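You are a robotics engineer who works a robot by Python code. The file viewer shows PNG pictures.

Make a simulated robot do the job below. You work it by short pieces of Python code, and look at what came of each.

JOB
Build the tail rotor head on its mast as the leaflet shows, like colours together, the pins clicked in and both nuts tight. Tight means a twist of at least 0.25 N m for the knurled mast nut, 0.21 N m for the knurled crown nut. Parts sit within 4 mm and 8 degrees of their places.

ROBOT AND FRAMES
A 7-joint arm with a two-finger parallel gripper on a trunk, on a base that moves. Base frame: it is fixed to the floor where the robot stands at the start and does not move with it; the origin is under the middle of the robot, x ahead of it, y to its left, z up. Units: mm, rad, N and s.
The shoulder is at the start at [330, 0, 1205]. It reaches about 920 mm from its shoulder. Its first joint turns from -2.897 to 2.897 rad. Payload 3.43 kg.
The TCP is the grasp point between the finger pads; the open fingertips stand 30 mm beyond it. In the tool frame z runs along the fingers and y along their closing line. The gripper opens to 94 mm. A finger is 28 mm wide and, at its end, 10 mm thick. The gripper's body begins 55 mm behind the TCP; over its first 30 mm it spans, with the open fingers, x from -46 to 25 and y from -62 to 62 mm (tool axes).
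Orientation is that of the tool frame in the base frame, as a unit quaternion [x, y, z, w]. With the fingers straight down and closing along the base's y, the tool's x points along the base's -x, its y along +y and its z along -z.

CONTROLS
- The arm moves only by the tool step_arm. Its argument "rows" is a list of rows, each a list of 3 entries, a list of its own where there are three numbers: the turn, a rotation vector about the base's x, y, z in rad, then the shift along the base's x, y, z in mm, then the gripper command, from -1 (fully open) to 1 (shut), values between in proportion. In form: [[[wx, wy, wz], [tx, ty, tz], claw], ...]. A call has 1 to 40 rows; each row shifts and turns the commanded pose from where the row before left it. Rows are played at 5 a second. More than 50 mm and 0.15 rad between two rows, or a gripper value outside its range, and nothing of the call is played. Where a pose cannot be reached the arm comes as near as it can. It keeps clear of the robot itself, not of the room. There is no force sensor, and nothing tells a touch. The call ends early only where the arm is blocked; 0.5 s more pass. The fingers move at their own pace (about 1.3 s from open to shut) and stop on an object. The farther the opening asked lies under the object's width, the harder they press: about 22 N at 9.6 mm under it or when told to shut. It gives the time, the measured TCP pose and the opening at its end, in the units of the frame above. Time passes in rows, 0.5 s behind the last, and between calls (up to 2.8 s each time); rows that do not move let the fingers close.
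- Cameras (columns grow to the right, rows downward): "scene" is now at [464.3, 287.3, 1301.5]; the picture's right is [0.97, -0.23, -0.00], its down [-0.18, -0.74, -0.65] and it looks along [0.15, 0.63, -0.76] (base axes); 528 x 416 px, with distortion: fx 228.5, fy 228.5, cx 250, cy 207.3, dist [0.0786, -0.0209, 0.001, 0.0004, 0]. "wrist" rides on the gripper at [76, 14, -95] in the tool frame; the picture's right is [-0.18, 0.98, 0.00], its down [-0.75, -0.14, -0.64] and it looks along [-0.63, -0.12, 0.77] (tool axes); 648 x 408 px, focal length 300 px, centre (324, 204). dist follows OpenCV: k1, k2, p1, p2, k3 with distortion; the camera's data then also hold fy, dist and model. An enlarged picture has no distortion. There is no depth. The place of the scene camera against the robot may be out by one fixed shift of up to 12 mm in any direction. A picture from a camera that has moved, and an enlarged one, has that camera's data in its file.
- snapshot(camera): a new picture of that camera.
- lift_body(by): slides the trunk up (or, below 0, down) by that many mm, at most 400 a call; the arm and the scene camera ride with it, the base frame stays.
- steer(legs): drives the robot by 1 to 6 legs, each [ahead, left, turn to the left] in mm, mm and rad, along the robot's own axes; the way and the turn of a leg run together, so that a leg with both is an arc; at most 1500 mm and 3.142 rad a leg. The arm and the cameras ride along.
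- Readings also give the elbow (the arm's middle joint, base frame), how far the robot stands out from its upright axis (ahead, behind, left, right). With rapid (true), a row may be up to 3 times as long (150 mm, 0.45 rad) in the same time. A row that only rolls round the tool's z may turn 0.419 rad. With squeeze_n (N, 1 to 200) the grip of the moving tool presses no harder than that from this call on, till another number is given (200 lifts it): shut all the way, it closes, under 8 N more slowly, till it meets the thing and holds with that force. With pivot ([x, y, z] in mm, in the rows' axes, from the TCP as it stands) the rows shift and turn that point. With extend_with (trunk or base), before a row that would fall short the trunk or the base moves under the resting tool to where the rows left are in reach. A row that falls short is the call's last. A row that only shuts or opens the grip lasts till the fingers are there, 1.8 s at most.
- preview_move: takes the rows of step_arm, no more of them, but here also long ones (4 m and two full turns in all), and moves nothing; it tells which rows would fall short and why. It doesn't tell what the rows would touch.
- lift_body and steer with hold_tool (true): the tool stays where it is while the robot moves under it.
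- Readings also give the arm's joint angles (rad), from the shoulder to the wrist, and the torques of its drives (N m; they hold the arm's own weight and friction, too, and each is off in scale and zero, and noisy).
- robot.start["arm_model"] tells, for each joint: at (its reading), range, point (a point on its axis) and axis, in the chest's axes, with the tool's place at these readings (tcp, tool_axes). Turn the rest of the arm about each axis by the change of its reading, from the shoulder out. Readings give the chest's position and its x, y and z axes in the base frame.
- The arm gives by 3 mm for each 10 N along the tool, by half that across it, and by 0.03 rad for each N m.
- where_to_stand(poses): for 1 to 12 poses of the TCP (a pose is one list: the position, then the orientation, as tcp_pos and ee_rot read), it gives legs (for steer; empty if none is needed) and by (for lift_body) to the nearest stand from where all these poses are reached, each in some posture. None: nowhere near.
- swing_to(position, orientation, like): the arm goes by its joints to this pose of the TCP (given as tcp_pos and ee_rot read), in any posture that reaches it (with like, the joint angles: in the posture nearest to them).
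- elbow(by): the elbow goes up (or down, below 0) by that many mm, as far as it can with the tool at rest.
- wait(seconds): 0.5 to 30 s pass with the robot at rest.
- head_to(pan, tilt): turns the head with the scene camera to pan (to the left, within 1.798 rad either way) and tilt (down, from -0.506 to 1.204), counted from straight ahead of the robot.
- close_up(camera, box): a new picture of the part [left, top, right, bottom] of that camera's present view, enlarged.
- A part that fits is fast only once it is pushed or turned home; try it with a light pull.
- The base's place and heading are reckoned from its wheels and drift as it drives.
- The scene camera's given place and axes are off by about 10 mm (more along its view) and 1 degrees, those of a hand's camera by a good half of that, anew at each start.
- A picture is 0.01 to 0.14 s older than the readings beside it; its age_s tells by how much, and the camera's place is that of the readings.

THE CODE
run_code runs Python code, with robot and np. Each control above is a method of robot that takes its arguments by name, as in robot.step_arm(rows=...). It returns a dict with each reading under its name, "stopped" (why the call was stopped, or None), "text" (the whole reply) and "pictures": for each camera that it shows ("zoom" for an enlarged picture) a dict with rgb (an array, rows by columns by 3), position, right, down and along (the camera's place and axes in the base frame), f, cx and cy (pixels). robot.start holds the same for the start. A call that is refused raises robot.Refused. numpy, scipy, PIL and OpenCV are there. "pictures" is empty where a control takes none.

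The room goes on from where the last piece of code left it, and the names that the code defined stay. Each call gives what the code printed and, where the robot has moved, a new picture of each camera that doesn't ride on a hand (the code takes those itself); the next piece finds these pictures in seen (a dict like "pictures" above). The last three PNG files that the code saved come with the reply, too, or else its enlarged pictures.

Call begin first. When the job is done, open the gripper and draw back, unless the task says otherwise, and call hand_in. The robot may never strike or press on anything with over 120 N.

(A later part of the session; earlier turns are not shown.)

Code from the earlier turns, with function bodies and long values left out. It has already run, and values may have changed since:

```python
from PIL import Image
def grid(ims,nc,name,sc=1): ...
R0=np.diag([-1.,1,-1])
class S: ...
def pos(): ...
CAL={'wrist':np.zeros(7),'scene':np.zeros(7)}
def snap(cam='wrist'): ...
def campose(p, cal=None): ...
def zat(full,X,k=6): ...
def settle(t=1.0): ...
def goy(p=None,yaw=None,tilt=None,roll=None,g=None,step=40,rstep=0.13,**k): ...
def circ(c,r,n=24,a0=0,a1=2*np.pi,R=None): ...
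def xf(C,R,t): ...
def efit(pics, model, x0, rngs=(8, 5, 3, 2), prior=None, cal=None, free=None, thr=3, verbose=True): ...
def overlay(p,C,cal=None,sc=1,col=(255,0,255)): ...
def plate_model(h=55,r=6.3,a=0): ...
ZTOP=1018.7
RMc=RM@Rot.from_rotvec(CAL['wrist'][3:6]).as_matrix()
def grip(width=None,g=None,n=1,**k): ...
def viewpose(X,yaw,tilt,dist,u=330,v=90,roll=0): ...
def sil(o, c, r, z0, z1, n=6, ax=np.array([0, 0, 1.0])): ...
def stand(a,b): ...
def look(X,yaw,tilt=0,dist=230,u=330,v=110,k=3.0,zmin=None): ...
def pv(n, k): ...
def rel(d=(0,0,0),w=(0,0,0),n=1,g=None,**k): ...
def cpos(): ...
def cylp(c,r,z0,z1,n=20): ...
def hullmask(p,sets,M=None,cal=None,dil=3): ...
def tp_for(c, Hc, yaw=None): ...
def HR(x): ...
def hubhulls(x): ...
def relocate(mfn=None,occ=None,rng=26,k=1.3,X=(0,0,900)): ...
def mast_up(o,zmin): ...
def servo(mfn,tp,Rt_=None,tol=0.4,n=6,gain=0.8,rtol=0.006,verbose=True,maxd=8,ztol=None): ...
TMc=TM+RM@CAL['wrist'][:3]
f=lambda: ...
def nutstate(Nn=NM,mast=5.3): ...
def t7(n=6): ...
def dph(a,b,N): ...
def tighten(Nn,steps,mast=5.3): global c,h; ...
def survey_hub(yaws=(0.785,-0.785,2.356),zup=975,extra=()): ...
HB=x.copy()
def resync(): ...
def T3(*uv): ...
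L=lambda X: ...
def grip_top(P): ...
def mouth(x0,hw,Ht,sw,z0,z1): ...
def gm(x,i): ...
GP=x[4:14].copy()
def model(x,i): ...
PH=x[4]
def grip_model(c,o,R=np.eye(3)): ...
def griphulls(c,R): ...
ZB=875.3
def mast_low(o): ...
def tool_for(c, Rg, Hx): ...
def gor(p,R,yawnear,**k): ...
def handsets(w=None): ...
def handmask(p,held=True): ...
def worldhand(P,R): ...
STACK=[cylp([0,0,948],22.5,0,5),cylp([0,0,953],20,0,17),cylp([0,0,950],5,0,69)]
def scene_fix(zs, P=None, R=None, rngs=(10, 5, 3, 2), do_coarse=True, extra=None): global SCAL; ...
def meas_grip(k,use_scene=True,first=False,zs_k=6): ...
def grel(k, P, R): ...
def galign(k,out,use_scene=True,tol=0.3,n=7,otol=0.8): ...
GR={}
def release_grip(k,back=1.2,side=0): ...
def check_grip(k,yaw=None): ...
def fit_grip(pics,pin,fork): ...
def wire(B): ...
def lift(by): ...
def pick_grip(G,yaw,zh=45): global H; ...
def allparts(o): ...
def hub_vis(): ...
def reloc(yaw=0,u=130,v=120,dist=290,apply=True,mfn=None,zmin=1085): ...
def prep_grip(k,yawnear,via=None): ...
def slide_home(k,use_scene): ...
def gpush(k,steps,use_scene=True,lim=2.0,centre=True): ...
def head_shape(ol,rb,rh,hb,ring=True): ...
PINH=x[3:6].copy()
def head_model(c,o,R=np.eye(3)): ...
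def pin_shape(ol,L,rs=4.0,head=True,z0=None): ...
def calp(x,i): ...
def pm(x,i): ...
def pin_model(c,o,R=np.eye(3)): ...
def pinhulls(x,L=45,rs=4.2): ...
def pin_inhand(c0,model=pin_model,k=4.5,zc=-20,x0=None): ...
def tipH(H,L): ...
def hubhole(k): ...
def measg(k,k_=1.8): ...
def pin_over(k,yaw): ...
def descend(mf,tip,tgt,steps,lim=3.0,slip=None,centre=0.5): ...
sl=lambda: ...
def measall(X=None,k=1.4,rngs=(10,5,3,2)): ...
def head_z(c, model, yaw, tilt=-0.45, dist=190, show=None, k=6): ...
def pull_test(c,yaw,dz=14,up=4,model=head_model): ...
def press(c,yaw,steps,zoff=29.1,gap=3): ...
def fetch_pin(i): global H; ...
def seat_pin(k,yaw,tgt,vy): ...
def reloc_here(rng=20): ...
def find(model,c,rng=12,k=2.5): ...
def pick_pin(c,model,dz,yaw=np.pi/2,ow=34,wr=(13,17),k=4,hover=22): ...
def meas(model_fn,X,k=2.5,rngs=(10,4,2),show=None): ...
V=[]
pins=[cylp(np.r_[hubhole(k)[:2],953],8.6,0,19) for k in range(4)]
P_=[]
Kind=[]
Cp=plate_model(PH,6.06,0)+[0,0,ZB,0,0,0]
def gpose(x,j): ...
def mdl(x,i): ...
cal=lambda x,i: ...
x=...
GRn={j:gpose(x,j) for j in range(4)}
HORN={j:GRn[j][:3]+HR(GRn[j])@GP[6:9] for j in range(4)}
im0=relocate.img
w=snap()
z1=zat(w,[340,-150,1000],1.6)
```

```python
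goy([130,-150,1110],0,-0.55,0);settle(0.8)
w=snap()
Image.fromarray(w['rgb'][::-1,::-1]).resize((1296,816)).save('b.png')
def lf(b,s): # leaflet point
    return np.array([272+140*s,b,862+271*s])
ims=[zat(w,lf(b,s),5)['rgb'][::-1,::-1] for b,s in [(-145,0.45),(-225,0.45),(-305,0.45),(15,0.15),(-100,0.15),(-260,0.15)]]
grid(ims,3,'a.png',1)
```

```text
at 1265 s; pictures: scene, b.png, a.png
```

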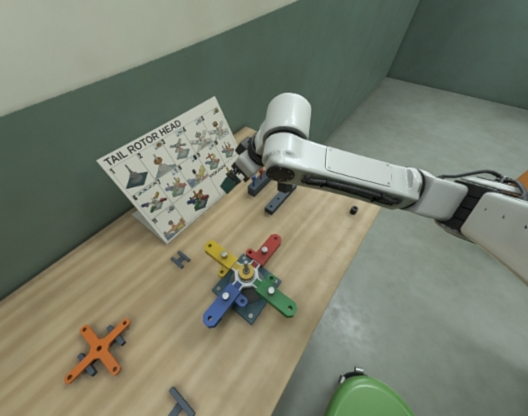

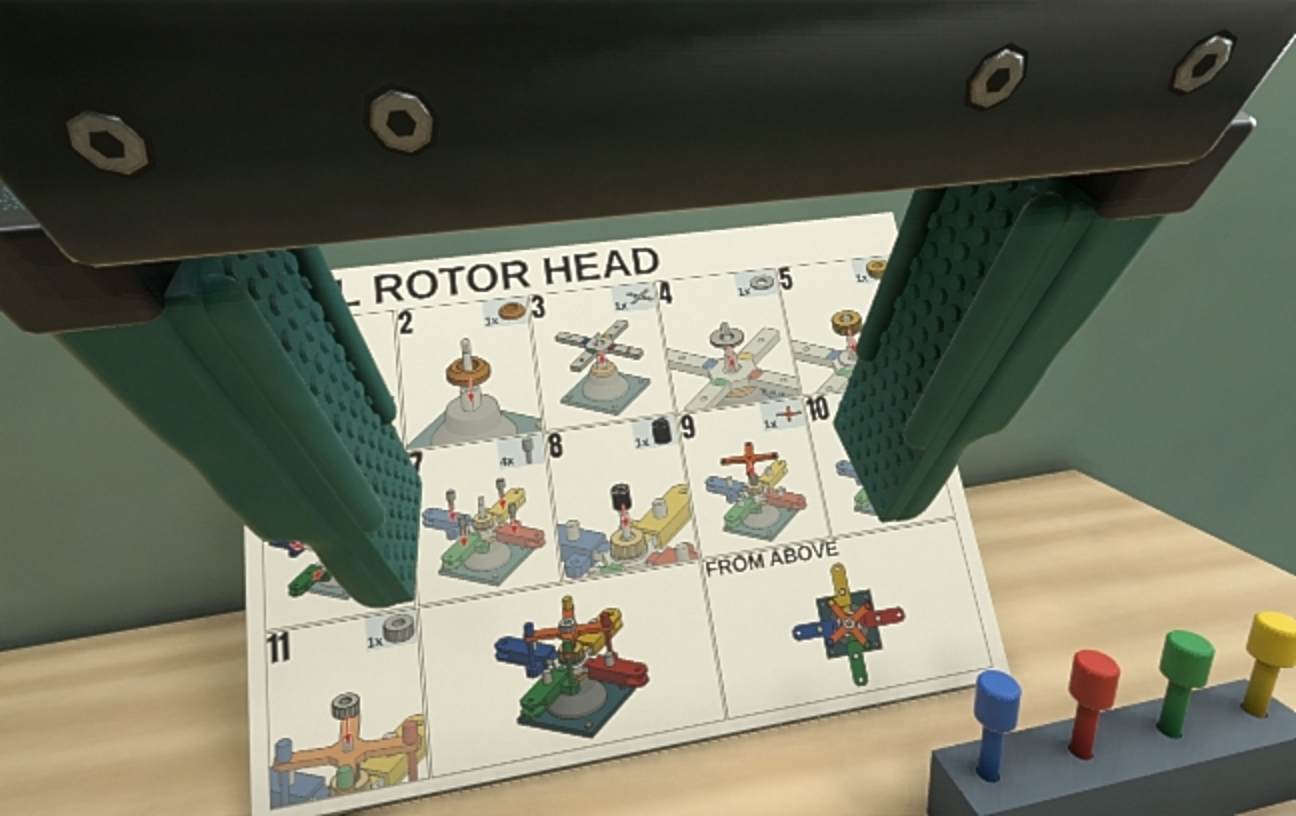

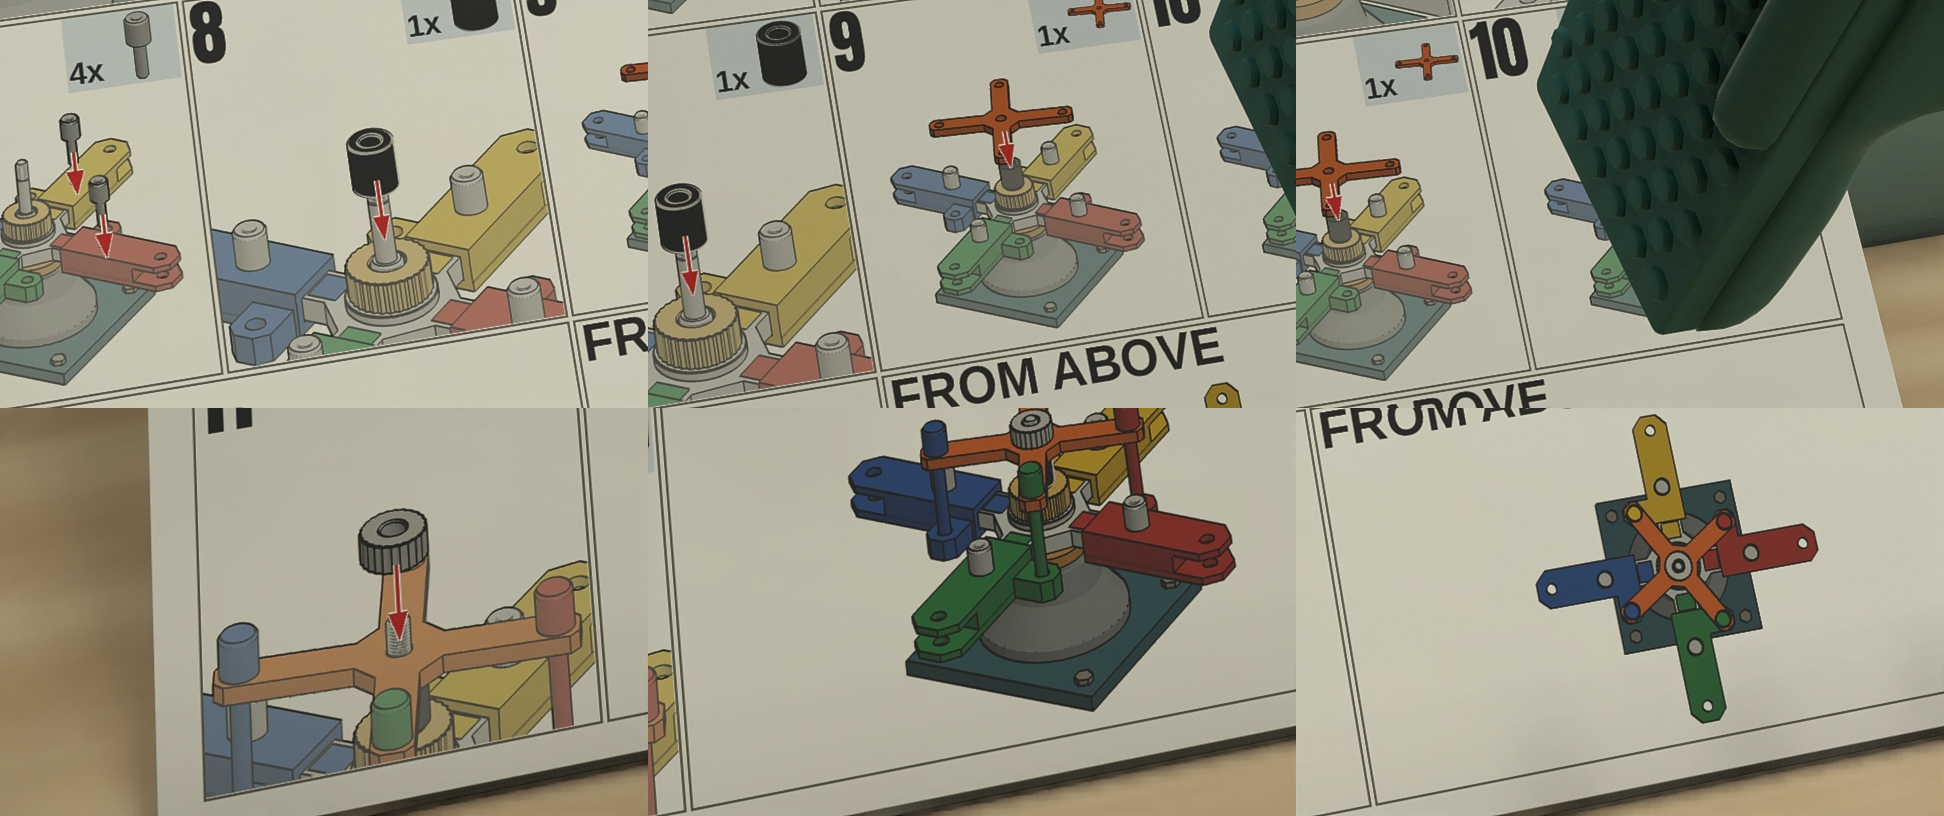

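```python
goy([60,-200,1120],0.5,0,0)
goy([-80,-380,1080],0.8,0,0)
c=np.array([-125,-424,880.])
pics=[];ims=[]
for yaw in (0.0,1.0,2.0,2.9):
    w,z=look(c,yaw,0,190,330,120,k=4.5,zmin=960);pics.append(z);ims.append(z['rgb']);print(pos().round(),S.ok)
grid(ims,2,'a.png',1.4)
```

```text
[-138. -425.  969.] True
[-129. -432.  970.] True
[-120. -433.  970.] True
[-113. -425.  970.] True
at 1281 s; pictures: scene, a.png
```

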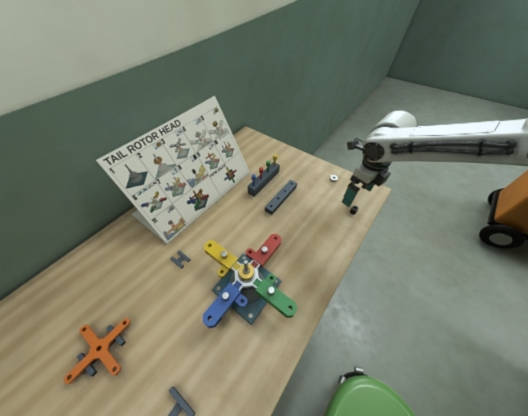

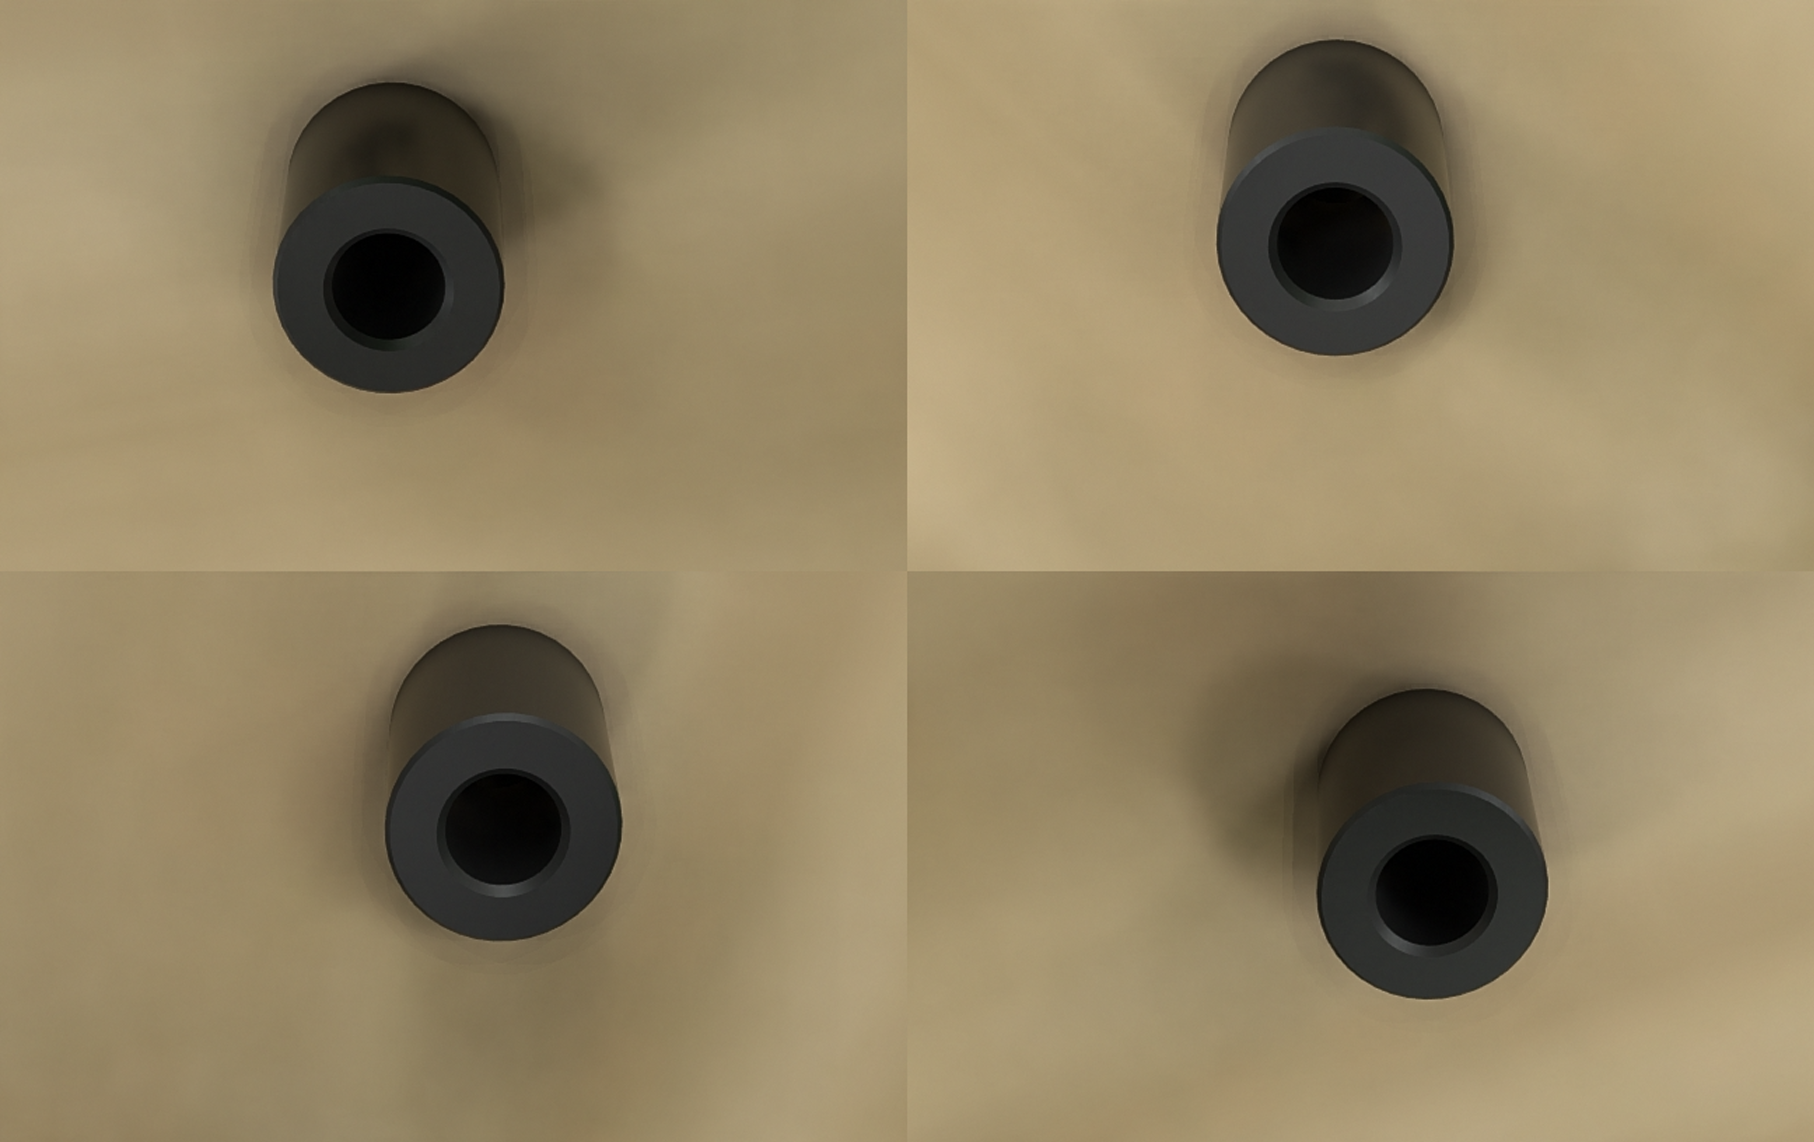

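```python
print(T3((388,289),(1335,246),(503,833),(1433,895)))
c0=T3((388,289),(1335,246),(503,833),(1433,895))[0]
def tube_shape(ol,ri,ci,ro,h):
    an=np.arctan2(ol[1],ol[0])
    return np.vstack([circ([0,0,-ci],ri,24),circ([0,0,-0.5],ro,8,an+1.5,an+2.3),circ([0,0,-0.5],ro,8,an-2.3,an-1.5),circ([0,0,0],ro-0.5,8,an+np.pi-0.6,an+np.pi+0.6),sil(ol,[0,0,0],ro,-h+1.5,-2,8),circ([0,0,-h+0.5],ro,16,an-1.2,an+1.2)])
cal,pr=pv(4,7)
m=lambda x,i:tube_shape(campose(pics[i])[0]-x[:3],x[3],x[4],x[5],x[6])+np.r_[x[:3],0,0,0]
x=efit(pics,m,np.r_[c0,5.4,0.8,11,25,np.zeros(12)],rngs=(12,6,3,2),cal=cal,prior=lambda x:np.r_[pr(x),(x[4]-0.8)/0.3],thr=1.5)
print(x.round(2));grid([overlay(pics[i],m(x,i),cal(x,i)) for i in range(4)],2,'a.png',1.2)
```

```text
(array([-128.14, -430.01,  885.62]), [0.51, 0.85, 0.29, 0.67])
fit n 319 / 320 med 0.18 inl 0.71
[-128.15 -430.07  885.97    5.6     1.38   10.93   24.73   -0.05    0.55   -0.06    0.86   -0.07    0.36    0.34   -0.02    0.28    0.42   -0.49   -0.6 ]
at 1281 s; pictures: a.png
```

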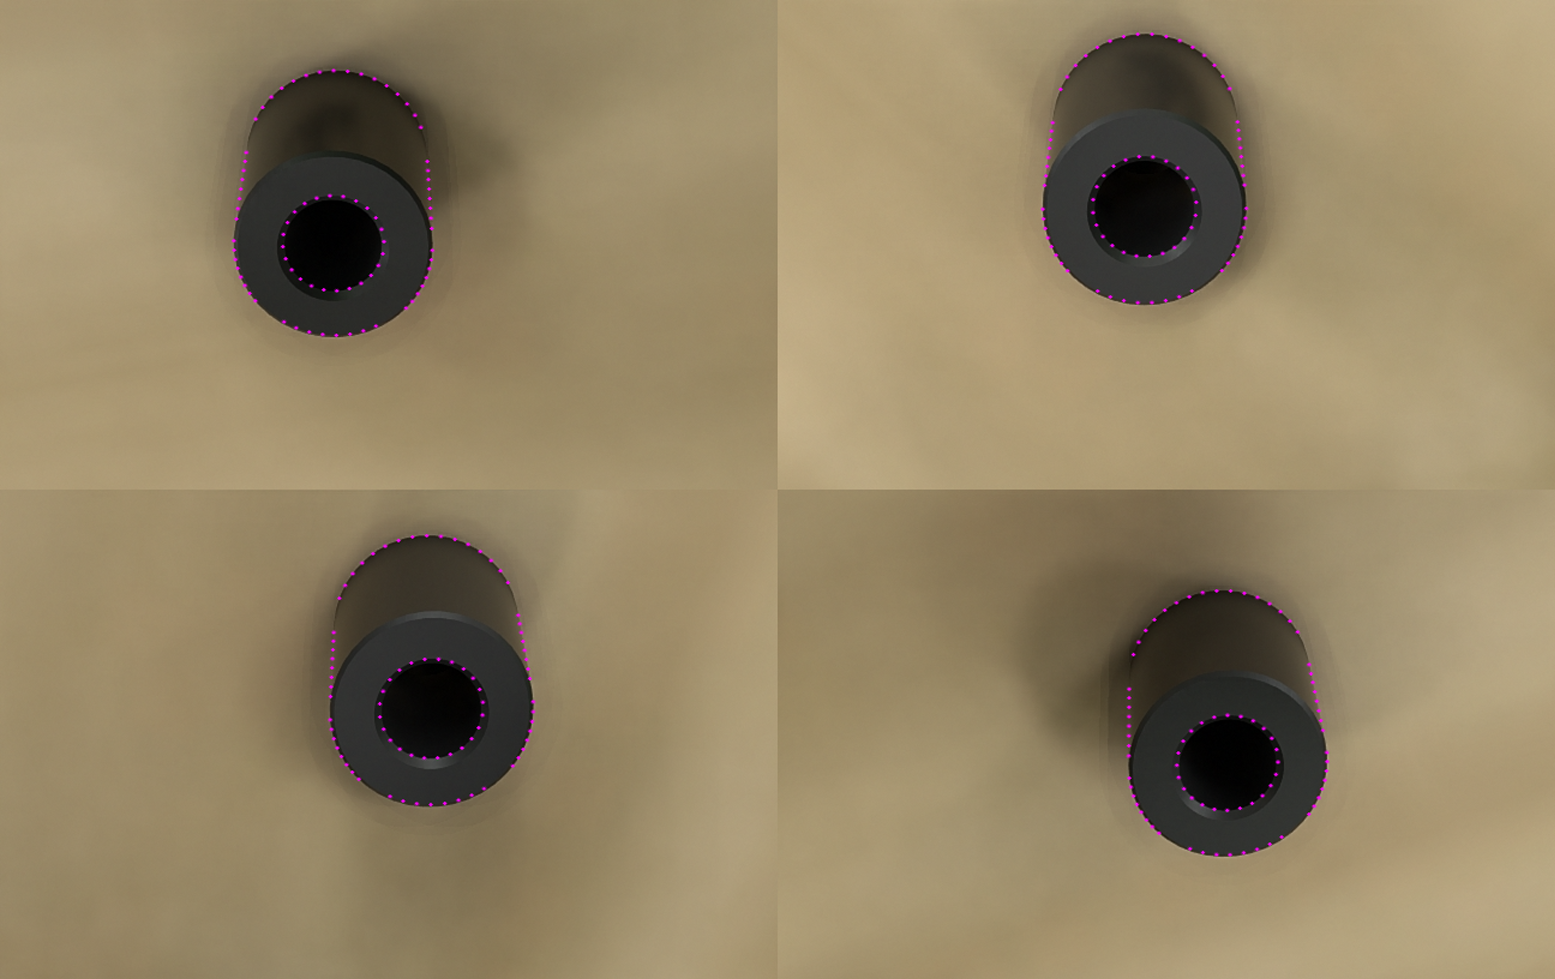

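```python
def tube_shape(ol,ri,ci,ro,h,hole=True):
    an=np.arctan2(ol[1],ol[0])
    C=[circ([0,0,-0.5],ro,8,an+1.5,an+2.3),circ([0,0,-0.5],ro,8,an-2.3,an-1.5),circ([0,0,0],ro-0.45,8,an+np.pi-0.6,an+np.pi+0.6),sil(ol,[0,0,0],ro,-h+1.5,-2,8),circ([0,0,-h+0.5],ro,16,an-1.2,an+1.2)]
    if hole: C.append(circ([0,0,-ci],ri,18,an+np.pi-1.9,an+np.pi+1.9))
    return np.vstack(C)
x=efit(pics,m,x,rngs=(4,3,2),cal=cal,prior=lambda x:np.r_[pr(x),(x[4]-0.8)/0.3],thr=1.5);print(x.round(2))
SP=x[3:7].copy();cs=x[:3].copy()
def spacer_model(c,o,R=np.eye(3)): return xf(tube_shape(R.T@(o-np.array(c)),*SP),R,np.array(c))
goy(cs+[0,0,90],np.pi/2)
pick_pin(cs,spacer_model,13,yaw=np.pi/2,ow=44,wr=(18,23),k=3.5,hover=24)
rel([0,0,10],n=3);rel([0,0,40],n=3);settle(0.5)
H=pin_inhand([0,0,-13],spacer_model,k=3.5,zc=-10);print(H.round(3),np.median(np.abs(efit.r)),len(efit.r))
grid([pick_pin.a,pin_inhand.img],2,'a.png',1.4)
```

```text
fit n 295 / 296 med 0.17 inl 0.92
[-128.15 -430.07  886.28    5.34    1.11   10.9    25.22   -0.04    0.56   -0.12    0.86   -0.11    0.39    0.33   -0.05    0.3     0.4    -0.49   -0.65]
found at [-128.1 -430.2  886.1] inl 0.96
 servo [-0.48 -0.67 -1.53] [ 2.4 -6.3 -2.3] read [ 0.1 -1.  -0.9] cmd [-0. -0.  0.] n 74 in 0.93
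 servo [ 0.5   0.19 -0.26] [-2.4  2.4 -2.4] read [ 0.6  0.5 -0.3] cmd [0.4 0.5 1.2] n 74 in 0.91
 servo [ 0.7  -0.1  -1.23] [-2.7  1.8 -0.2] read [0.1 0.6 0.1] cmd [0.4 0.5 0.2] n 74 in 0.89
 servo [ 0.54 -0.04  0.13] [-2.7 -0.1 -1.6] read [1.1 0.5 1. ] cmd [-0.2  0.5  1.2] n 74 in 0.89
 servo [ 0.55 -0.03  0.13] [-2.6 -0.1 -1.6] read [1.1 0.5 1. ] cmd [-0.6  0.5  1.2] n 74 in 0.91
 servo [-0.34 -0.59  0.47] [-1.9 -0.8 -1.8] read [-0.4 -1.1  1.3] cmd [-1.1  0.5  1.2] n 74 in 0.86
 servo [-0.37 -0.51 -0.22] [-1.3  2.1 -1. ] read [-1.2 -0.3  1.6] cmd [-0.8  1.   1.2] n 74 in 0.91
w 20.9
[  0.565  -0.209 -13.646   0.002   0.024   0.   ] 0.13360859297795985 41
at 1297 s; pictures: scene, a.png
```

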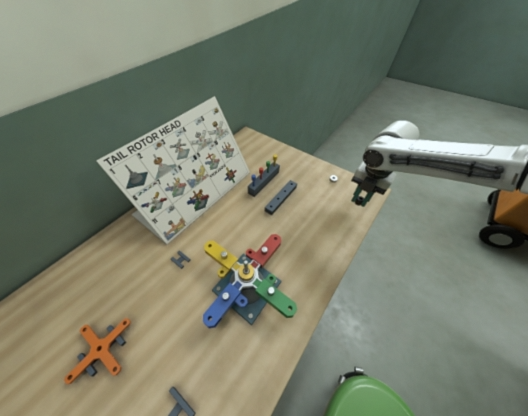

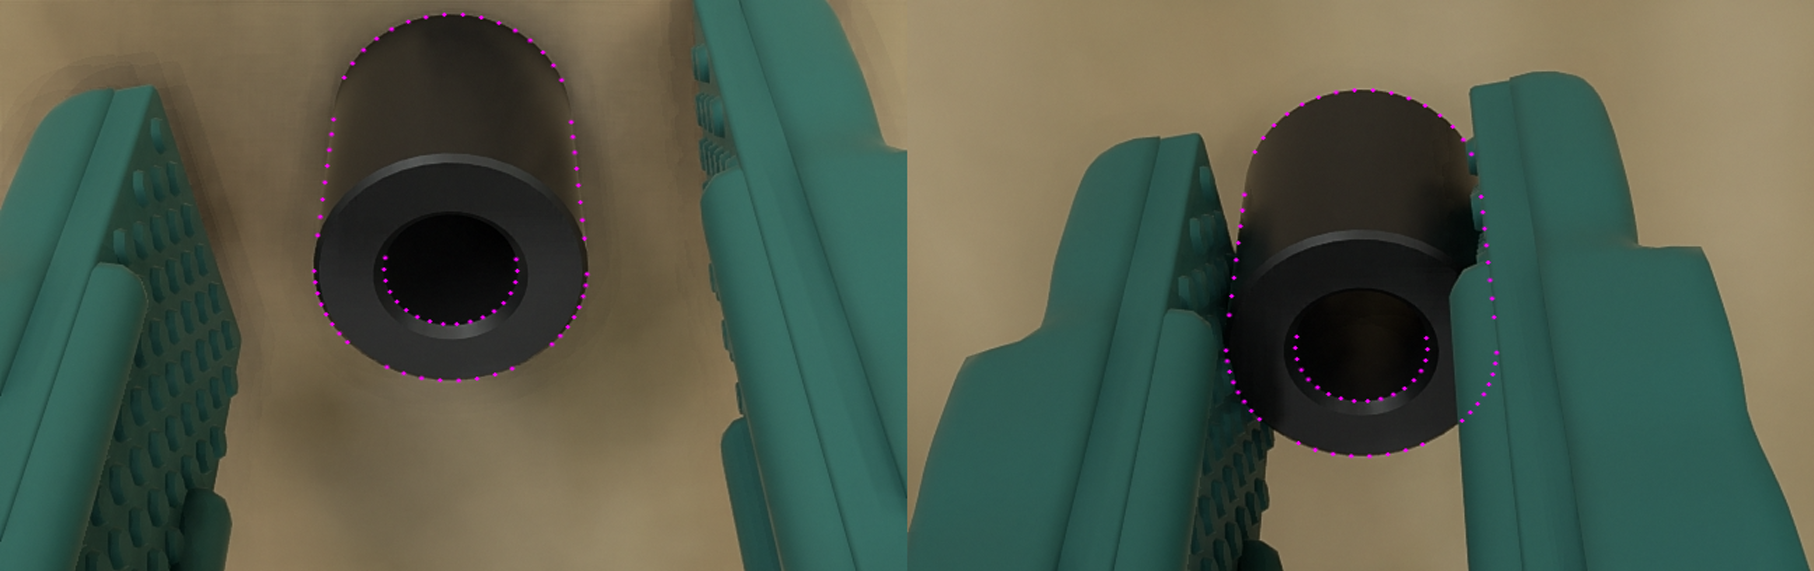

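```python
S.held=[cylp([0,0,0],11.3,-25.4,0)@HR(H).T+H[:3]]
goy(cpos()*[1,1,0]+[0,0,1130]);goy([0,-260,1130],0.3)
stand(-320,320)
goy([-20,0,1120],0,0,0);reloc_here()
tip=tipH(H,SP[3]);tgt=np.array([0,0,ZTOP])
goy(tp_for(tgt+[0,0,25],tip,0),0,0,0);settle(0.5)
P,R=measall();print(P+R@R0@tip-tgt,len(efit.r),efit.inl)
grid([relocate.img,measall.img],2,'a.png',1.4)
```

```text
chest [-321.  311. 1406.] tcp [  -3.   -9. 1131.]
fit n 274 / 458 med 0.23 inl 0.89
reloc [-1.027 -8.19  -0.002]
 inl 0.89
[-0.59387303  0.86872457 26.79007998] 362 0.41273584905660377
at 1307 s; pictures: scene, a.png
```

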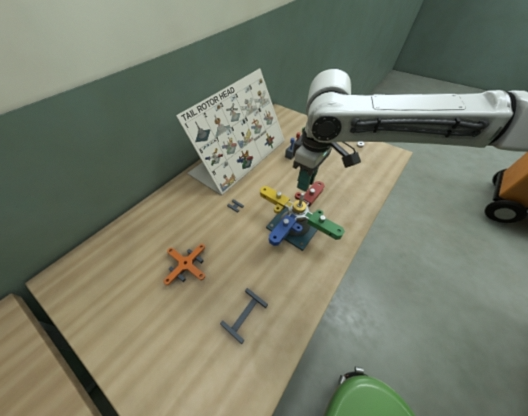

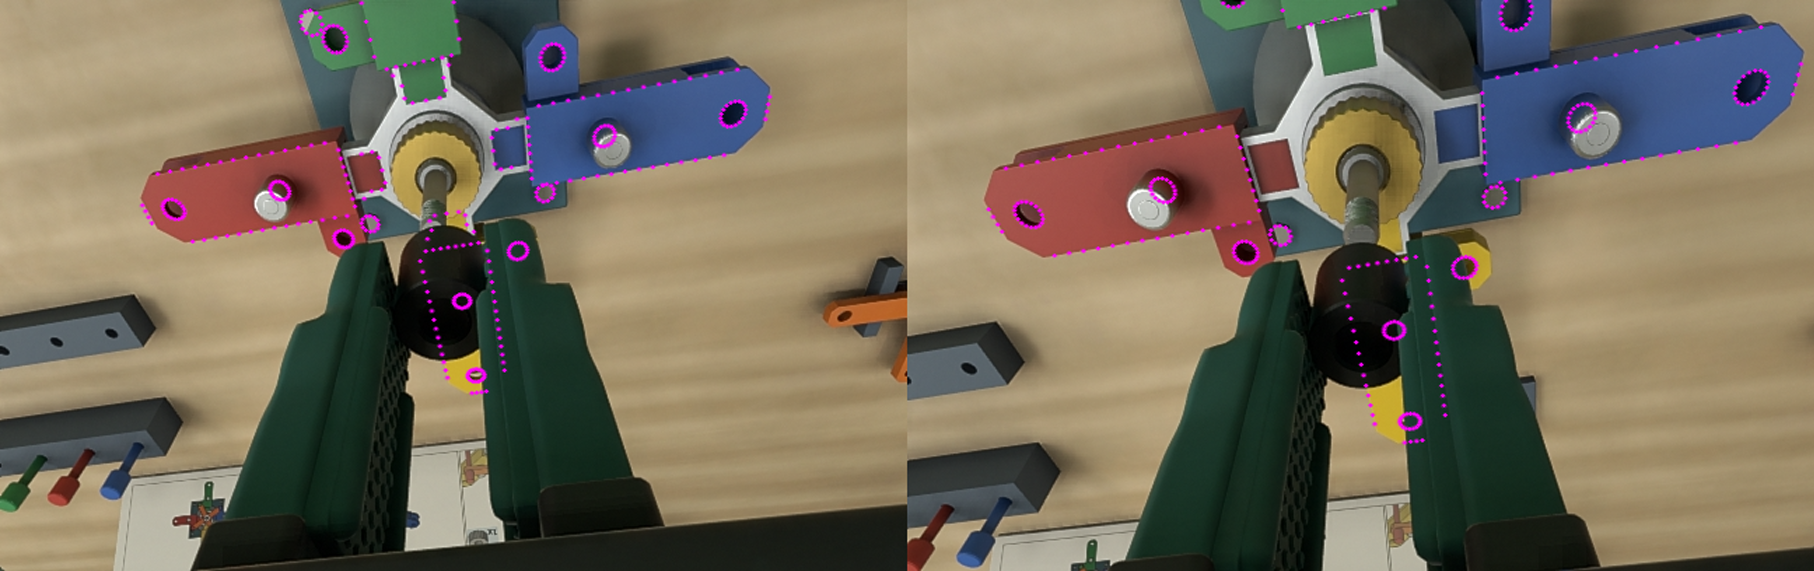

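```python
def meast(X=None,k=1.4,rngs=(10,5,3,2),extra=None):
    # tool pose from grips, bolts and (masked only by the hand) extra curves
    w=handmask(snap());z=handmask(zat(w,[0,0,960] if X is None else X,k));pics=[];Cs=[]
    Cg=np.vstack([grip_model(GR[j][:3],None,HR(GR[j])) for j in GR]);Cp=plate_model(PH,6.06,0)+[0,0,ZB,0,0,0]
    o=campose(z)[0];Ce=mast_up(o,S.zup) if extra is None else extra(o)
    e=dict(z);e['mask']=z['mask'].copy();pics.append(e);Cs.append(Ce)
    for p in (z,w):
        hullmask(p,STACK+S.extra,p['mask']);q=dict(p);q['mask']=hullmask(p,S.placed+hubhulls(HB)+[np.vstack([cylp([0,0,872],49,0,0),cylp([0,0,921],30,0,0)])],p['mask'].copy())
        pics+=[p,q];Cs+=[Cg,Cp]
    c0=CAL['wrist']
    x=efit(pics,lambda x,i:Cs[i],np.zeros(6),rngs=rngs,prior=lambda x:np.r_[x[:3]/1.2,x[3:]/0.0015]*0.5,cal=lambda x,i:c0+np.r_[x,0],verbose=False,thr=1.5)
    c=c0+np.r_[x,0];o,R,f_=campose(z,c);Rt_=R@RMc.T
    meast.img=overlay(z,np.vstack([Cg,Cp,Ce]),c);meast.c=c;meast.w=w;meast.z=z;meast.x=x
    return o-Rt_@TMc,Rt_
S.zup=972
H2=pin_inhand(H[:3],spacer_model,k=3.5,zc=-10,x0=H);print(H2.round(3),tipH(H2,SP[3]),tip)
resync();goy(tp_for(tgt+[0,0,10],tip,0),step=10);settle(0.5)
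servo(meast,tp_for(tgt+[0,0,10],tip),tol=0.6,ztol=3,n=3)
rel([0,0,servo.e[2]-7.5],n=2);settle(0.5)
servo(meast,tp_for(tgt+[0,0,2.5],tip),tol=0.35,ztol=1.2,n=6,rtol=0.008)
P,R=meast();print(P+R@R0@tip-tgt)
w=snap('scene');zs=zat(w,[0,0,1015],6)
grid([meast.img,zs['rgb']],2,'a.png',1.4)
```

```text
[  0.808  -0.356 -13.953   0.009   0.029   0.   ] [  0.07929738  -0.13871739 -39.15893277] [ -0.04851289  -0.14746661 -38.85589381]
 servo [1.01 0.28 0.86] [2.5 1.3 0.6] read [0.5 0.5 2.2] cmd [ 0. -0.  0.] n 382 in 0.96
 servo [0.4  0.05 0.91] [2.8 1.1 0.7] read [-0.1  0.4  2.3] cmd [-0.8 -0.   0. ] n 385 in 0.95
 servo [-0.17 -1.19  0.02] [2.8 0.6 0.5] read [-1.5 -1.2  1.1] cmd [-0.8 -0.  -0.9] n 388 in 0.94
 servo [ 0.57 -0.58 -0.55] [3.4 1.6 0.8] read [-1.1 -0.2  0.6] cmd [-0.8  1.  -0.9] n 376 in 0.95
 servo [-0.21  0.36 -0.18] [3.  1.5 0.7] read [-1.4 -0.1  1.6] cmd [-1.3  1.4 -0.9] n 367 in 0.95
 servo [-0.21  0.36 -0.18] [3.  1.4 0.7] read [-1.4 -0.1  1.6] cmd [-1.1  1.1 -0.9] n 367 in 0.94
 servo [-0.21  0.37 -0.19] [3.  1.3 0.7] read [-1.4 -0.1  1.6] cmd [-0.9  0.8 -0.9] n 366 in 0.94
 servo [-0.73 -0.9  -0.39] [2.7 1.5 0.5] read [-1.7  0.1 -1.1] cmd [-0.7  0.5 -0.9] n 377 in 0.94
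[0.78698244 0.79536667 2.89441141]
at 1316 s; pictures: scene, a.png
```

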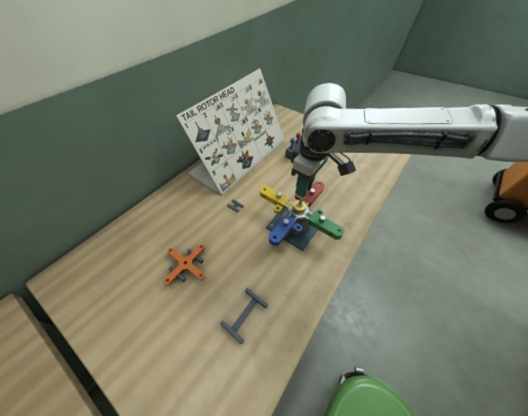

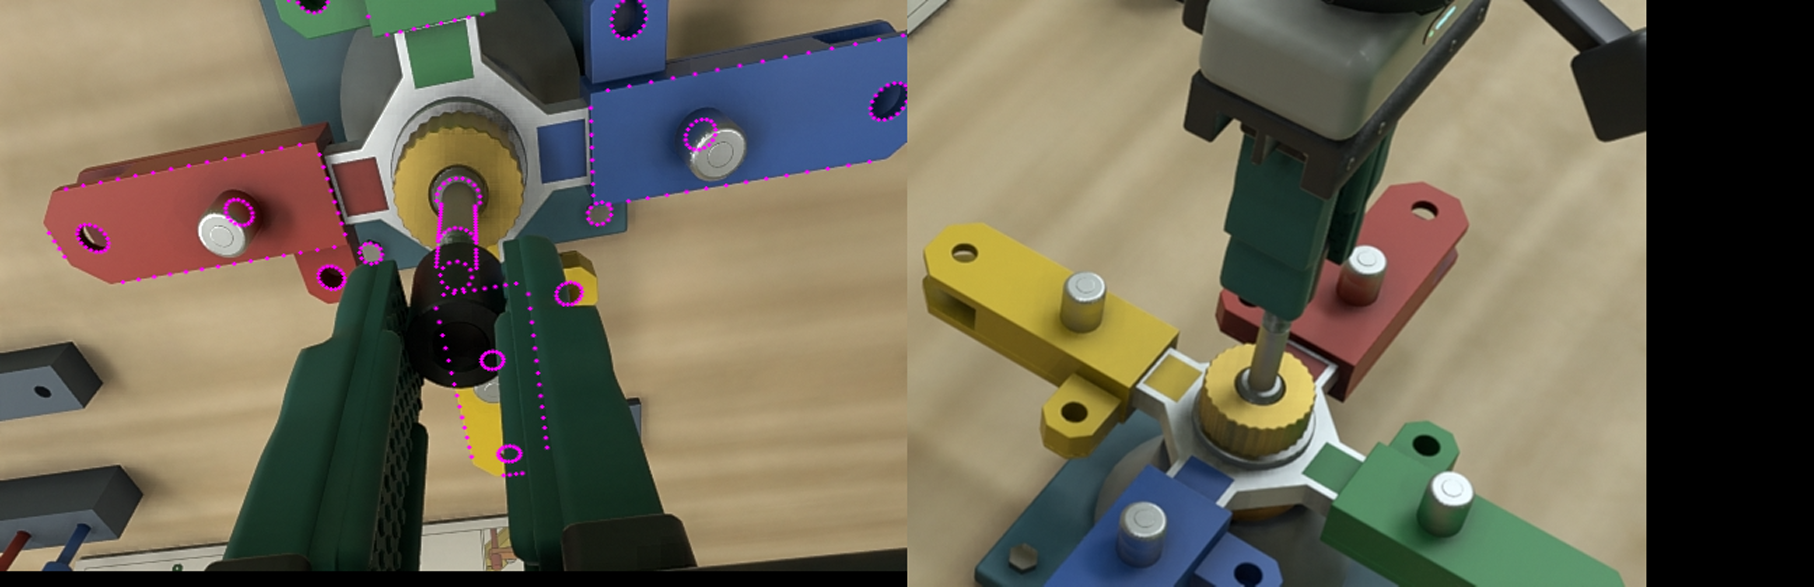

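```python
H=H2.copy();tip=tipH(H,SP[3])
sl2=lambda:pin_inhand(H[:3],spacer_model,k=3.5,zc=-10,x0=H)
rel([-0.4,-0.2,0])
ok,d=descend(meast,tip,tgt,[2,2,2,3,4,5,6,6,6,6,4],lim=3,slip=sl2,centre=0.5)
grid([meast.img,pin_inhand.img],2,'a.png',1.4)
```

```text
exp 0.3 [-0.94 -0.04  0.39] slip [-0.5  -0.61  0.36  0.03 -0.02] tau [ 0.6 19.   8.4  0.6 -1.1  0.   0. ] n 34
  exp -1.7 [-0.79 -0.19 -1.04] slip [ 0.16 -0.   -0.16 -0.    0.  ] tau [ 0.3 18.8  8.7  0.8 -1.1  0.  -0. ] n 39
  exp -3.7 [-0.56 -0.28 -2.4 ] slip [ 0.29  0.01 -0.26 -0.    0.01] tau [-0.1 18.2  8.3  0.7 -1.1  0.  -0. ] n 41
  exp -6.7 [ 0.77  0.21 -6.6 ] slip [ 0.36  0.06 -0.32 -0.    0.01] tau [ 0.9 19.   9.   0.7 -1.2  0.  -0. ] n 42
  exp -10.7 [  0.21  -0.55 -10.39] slip [ 0.39  0.06 -0.36 -0.    0.01] tau [ 0.4 19.   8.7  1.  -1.2  0.  -0.1] n 42
  exp -15.7 [  0.43   0.15 -15.6 ] slip [ 0.53  0.06 -0.51 -0.    0.02] tau [-0.2 19.   8.4  0.9 -1.   0.1 -0. ] n 42
  exp -21.7 [  0.34   0.41 -21.97] slip [ 0.21 -0.04 -0.19  0.    0.01] tau [ 0.4 18.8  8.6  0.9 -1.1  0.   0. ] n 42
  exp -27.7 [  0.14  -0.34 -27.57] slip [ 0.45 -0.05 -0.4   0.    0.01] tau [ 0.1 18.8  8.2  1.  -1.2  0.1 -0. ] n 42
  exp -33.7 [ -0.18   0.19 -33.15] slip [-0.17 -0.02  0.16  0.   -0.  ] tau [ 1.2 18.4  7.7  1.4 -0.8 -0.1  0. ] n 34
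  exp -39.7 [  0.13   0.27 -39.01] slip [ 0.34 -0.36 -1.93  0.   -0.03] tau [ 0.4 18.8  8.5  1.  -1.2  0.   0. ] n 39
  exp -43.7 [ -0.02   0.32 -43.35] slip [-0.41 -0.5   1.03  0.03  0.  ] tau [ 0.  18.   7.7  1.6 -0.7  0.   0. ] n 40
at 1325 s; pictures: scene, a.png
```

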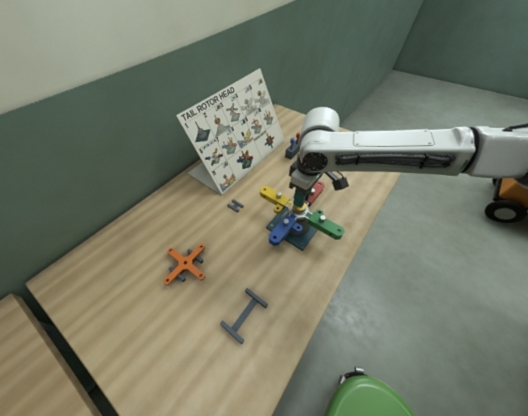

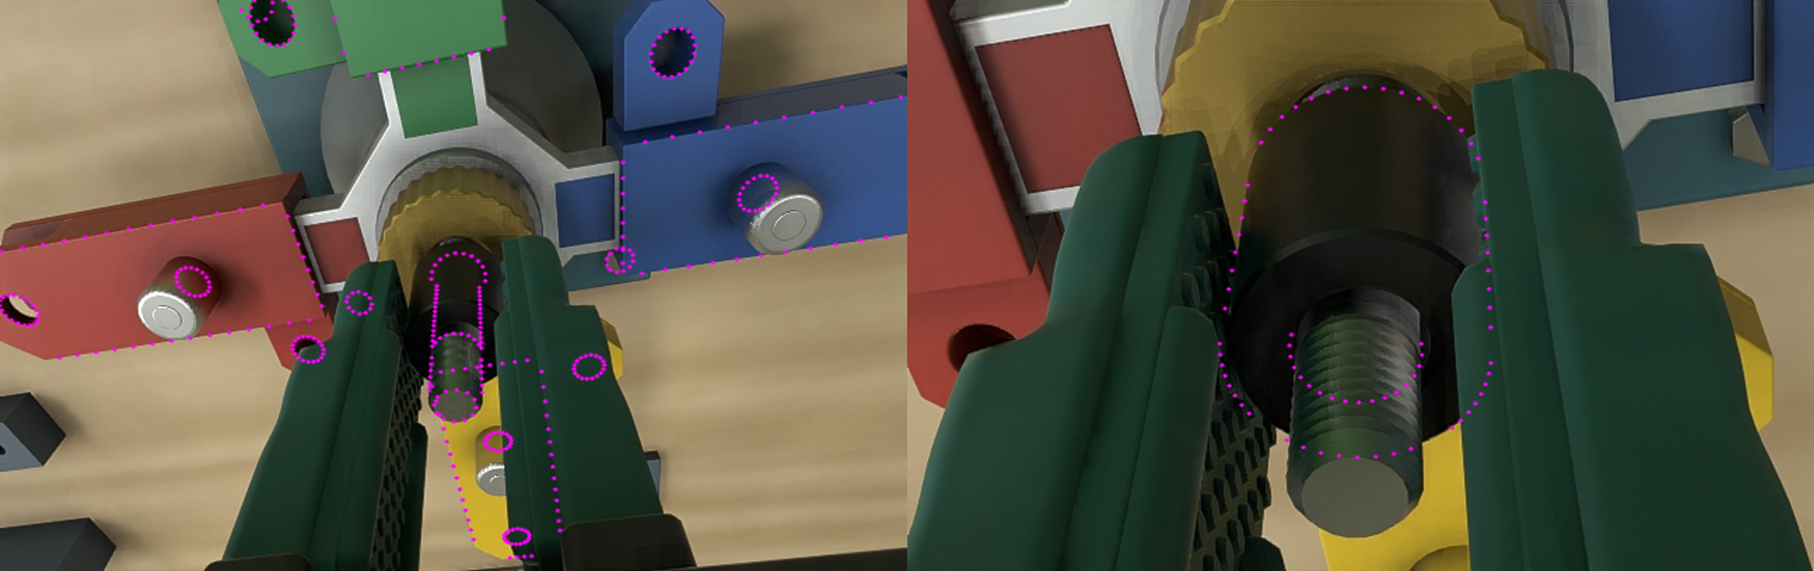

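```python
for dz in (2,1.5,1.5):
    rel([0,0,-dz],n=2);P,R=measall();print((P+R@R0@tip).round(2),S.tau.round(1))
rel([0,0,1]);grip(32);grip(50);S.held=[];rel([0,0,70],n=4)
p,R=viewpose([0,0,985],0,-0.5,190,330,120);goy(p,0,-0.5,0,g=-1);settle(0.7)
P,R=measall(X=[0,0,970],k=1.3);z=handmask(zat(measall.w,[0,0,988],4.5));o=campose(z,measall.c)[0]
def spc(x,o): 
    an=np.arctan2(o[1],o[0]);return np.vstack([sil(o,[x[0],x[1],0],SP[2],x[2]-23,x[2]-2,8),circ([x[0],x[1],x[2]-SP[3]+0.5],SP[2],16,an-1.2,an+1.2),circ(x,SP[2]-0.45,16,an+1.2,an+2.4),circ(x,SP[2]-0.45,16,an-2.4,an-1.2)])
x=efit([z],lambda x,i:spc(x,o),[0,0,997.3],rngs=(10,5,2),cal=lambda x,i:measall.c,prior=lambda x:x[:2]/0.2*0.5);print(x)
w=snap('scene');zs=zat(w,[0,0,980],6)
grid([overlay(z,spc(x,o),measall.c),zs['rgb']],2,'a.png',1.4)
```

```text
[  0.17   0.36 972.73] [ 0.1 18.8  8.3  1.1 -1.1 -0.   0. ]
[  0.29   0.23 972.37] [-0.2 18.8  8.1  1.2 -1.  -0.   0. ]
[  0.4    0.12 970.81] [ 0.3 18.9  8.5  1.4 -1.1 -0.   0. ]
fit n 63 / 64 med 0.55 inl 0.79
[  0.0459563    0.40193476 996.06070703]
at 1333 s; pictures: scene, a.png
```

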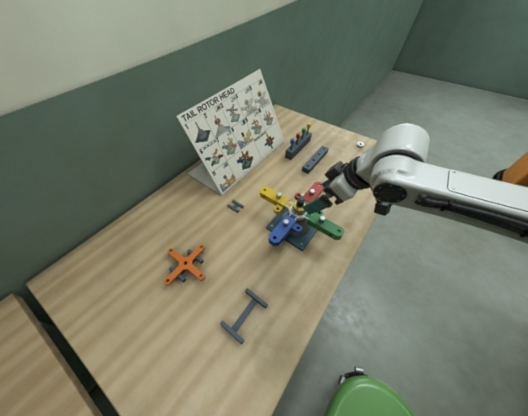

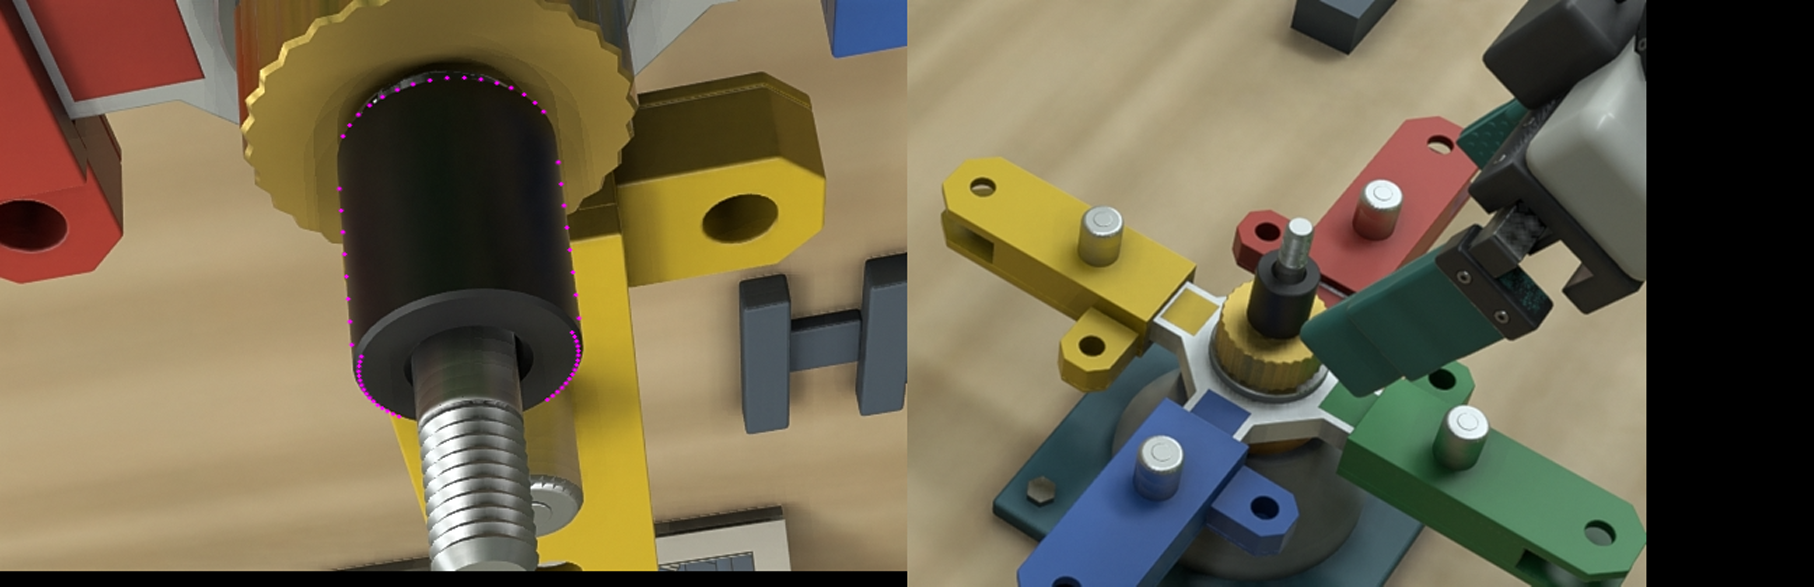

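```python
ZS=996.1
STACK.append(cylp([0,0,970],11.4,0,26.3));S.zup=997
goy(cpos()+[-20,0,50]);goy([-20,20,1120],0,0,0)
goy([160,300,1100],0,0,0)
c=np.array([178,321,882.])
pics=[];ims=[]
for yaw in (-0.8,0.8,2.3,-2.0):
    w,z=look(c,yaw,0,230,330,110,k=1.8,zmin=960);pics.append(handmask(z));ims.append(z['rgb']);print(pos().round(),S.ok)
grid(ims,2,'a.png',1.4)
```

```text
[ 164.  335. 1011.] True
[ 163.  306. 1010.] True
[ 192.  305. 1010.] True
[ 189.  340. 1010.] True
at 1356 s; pictures: scene, a.png
```

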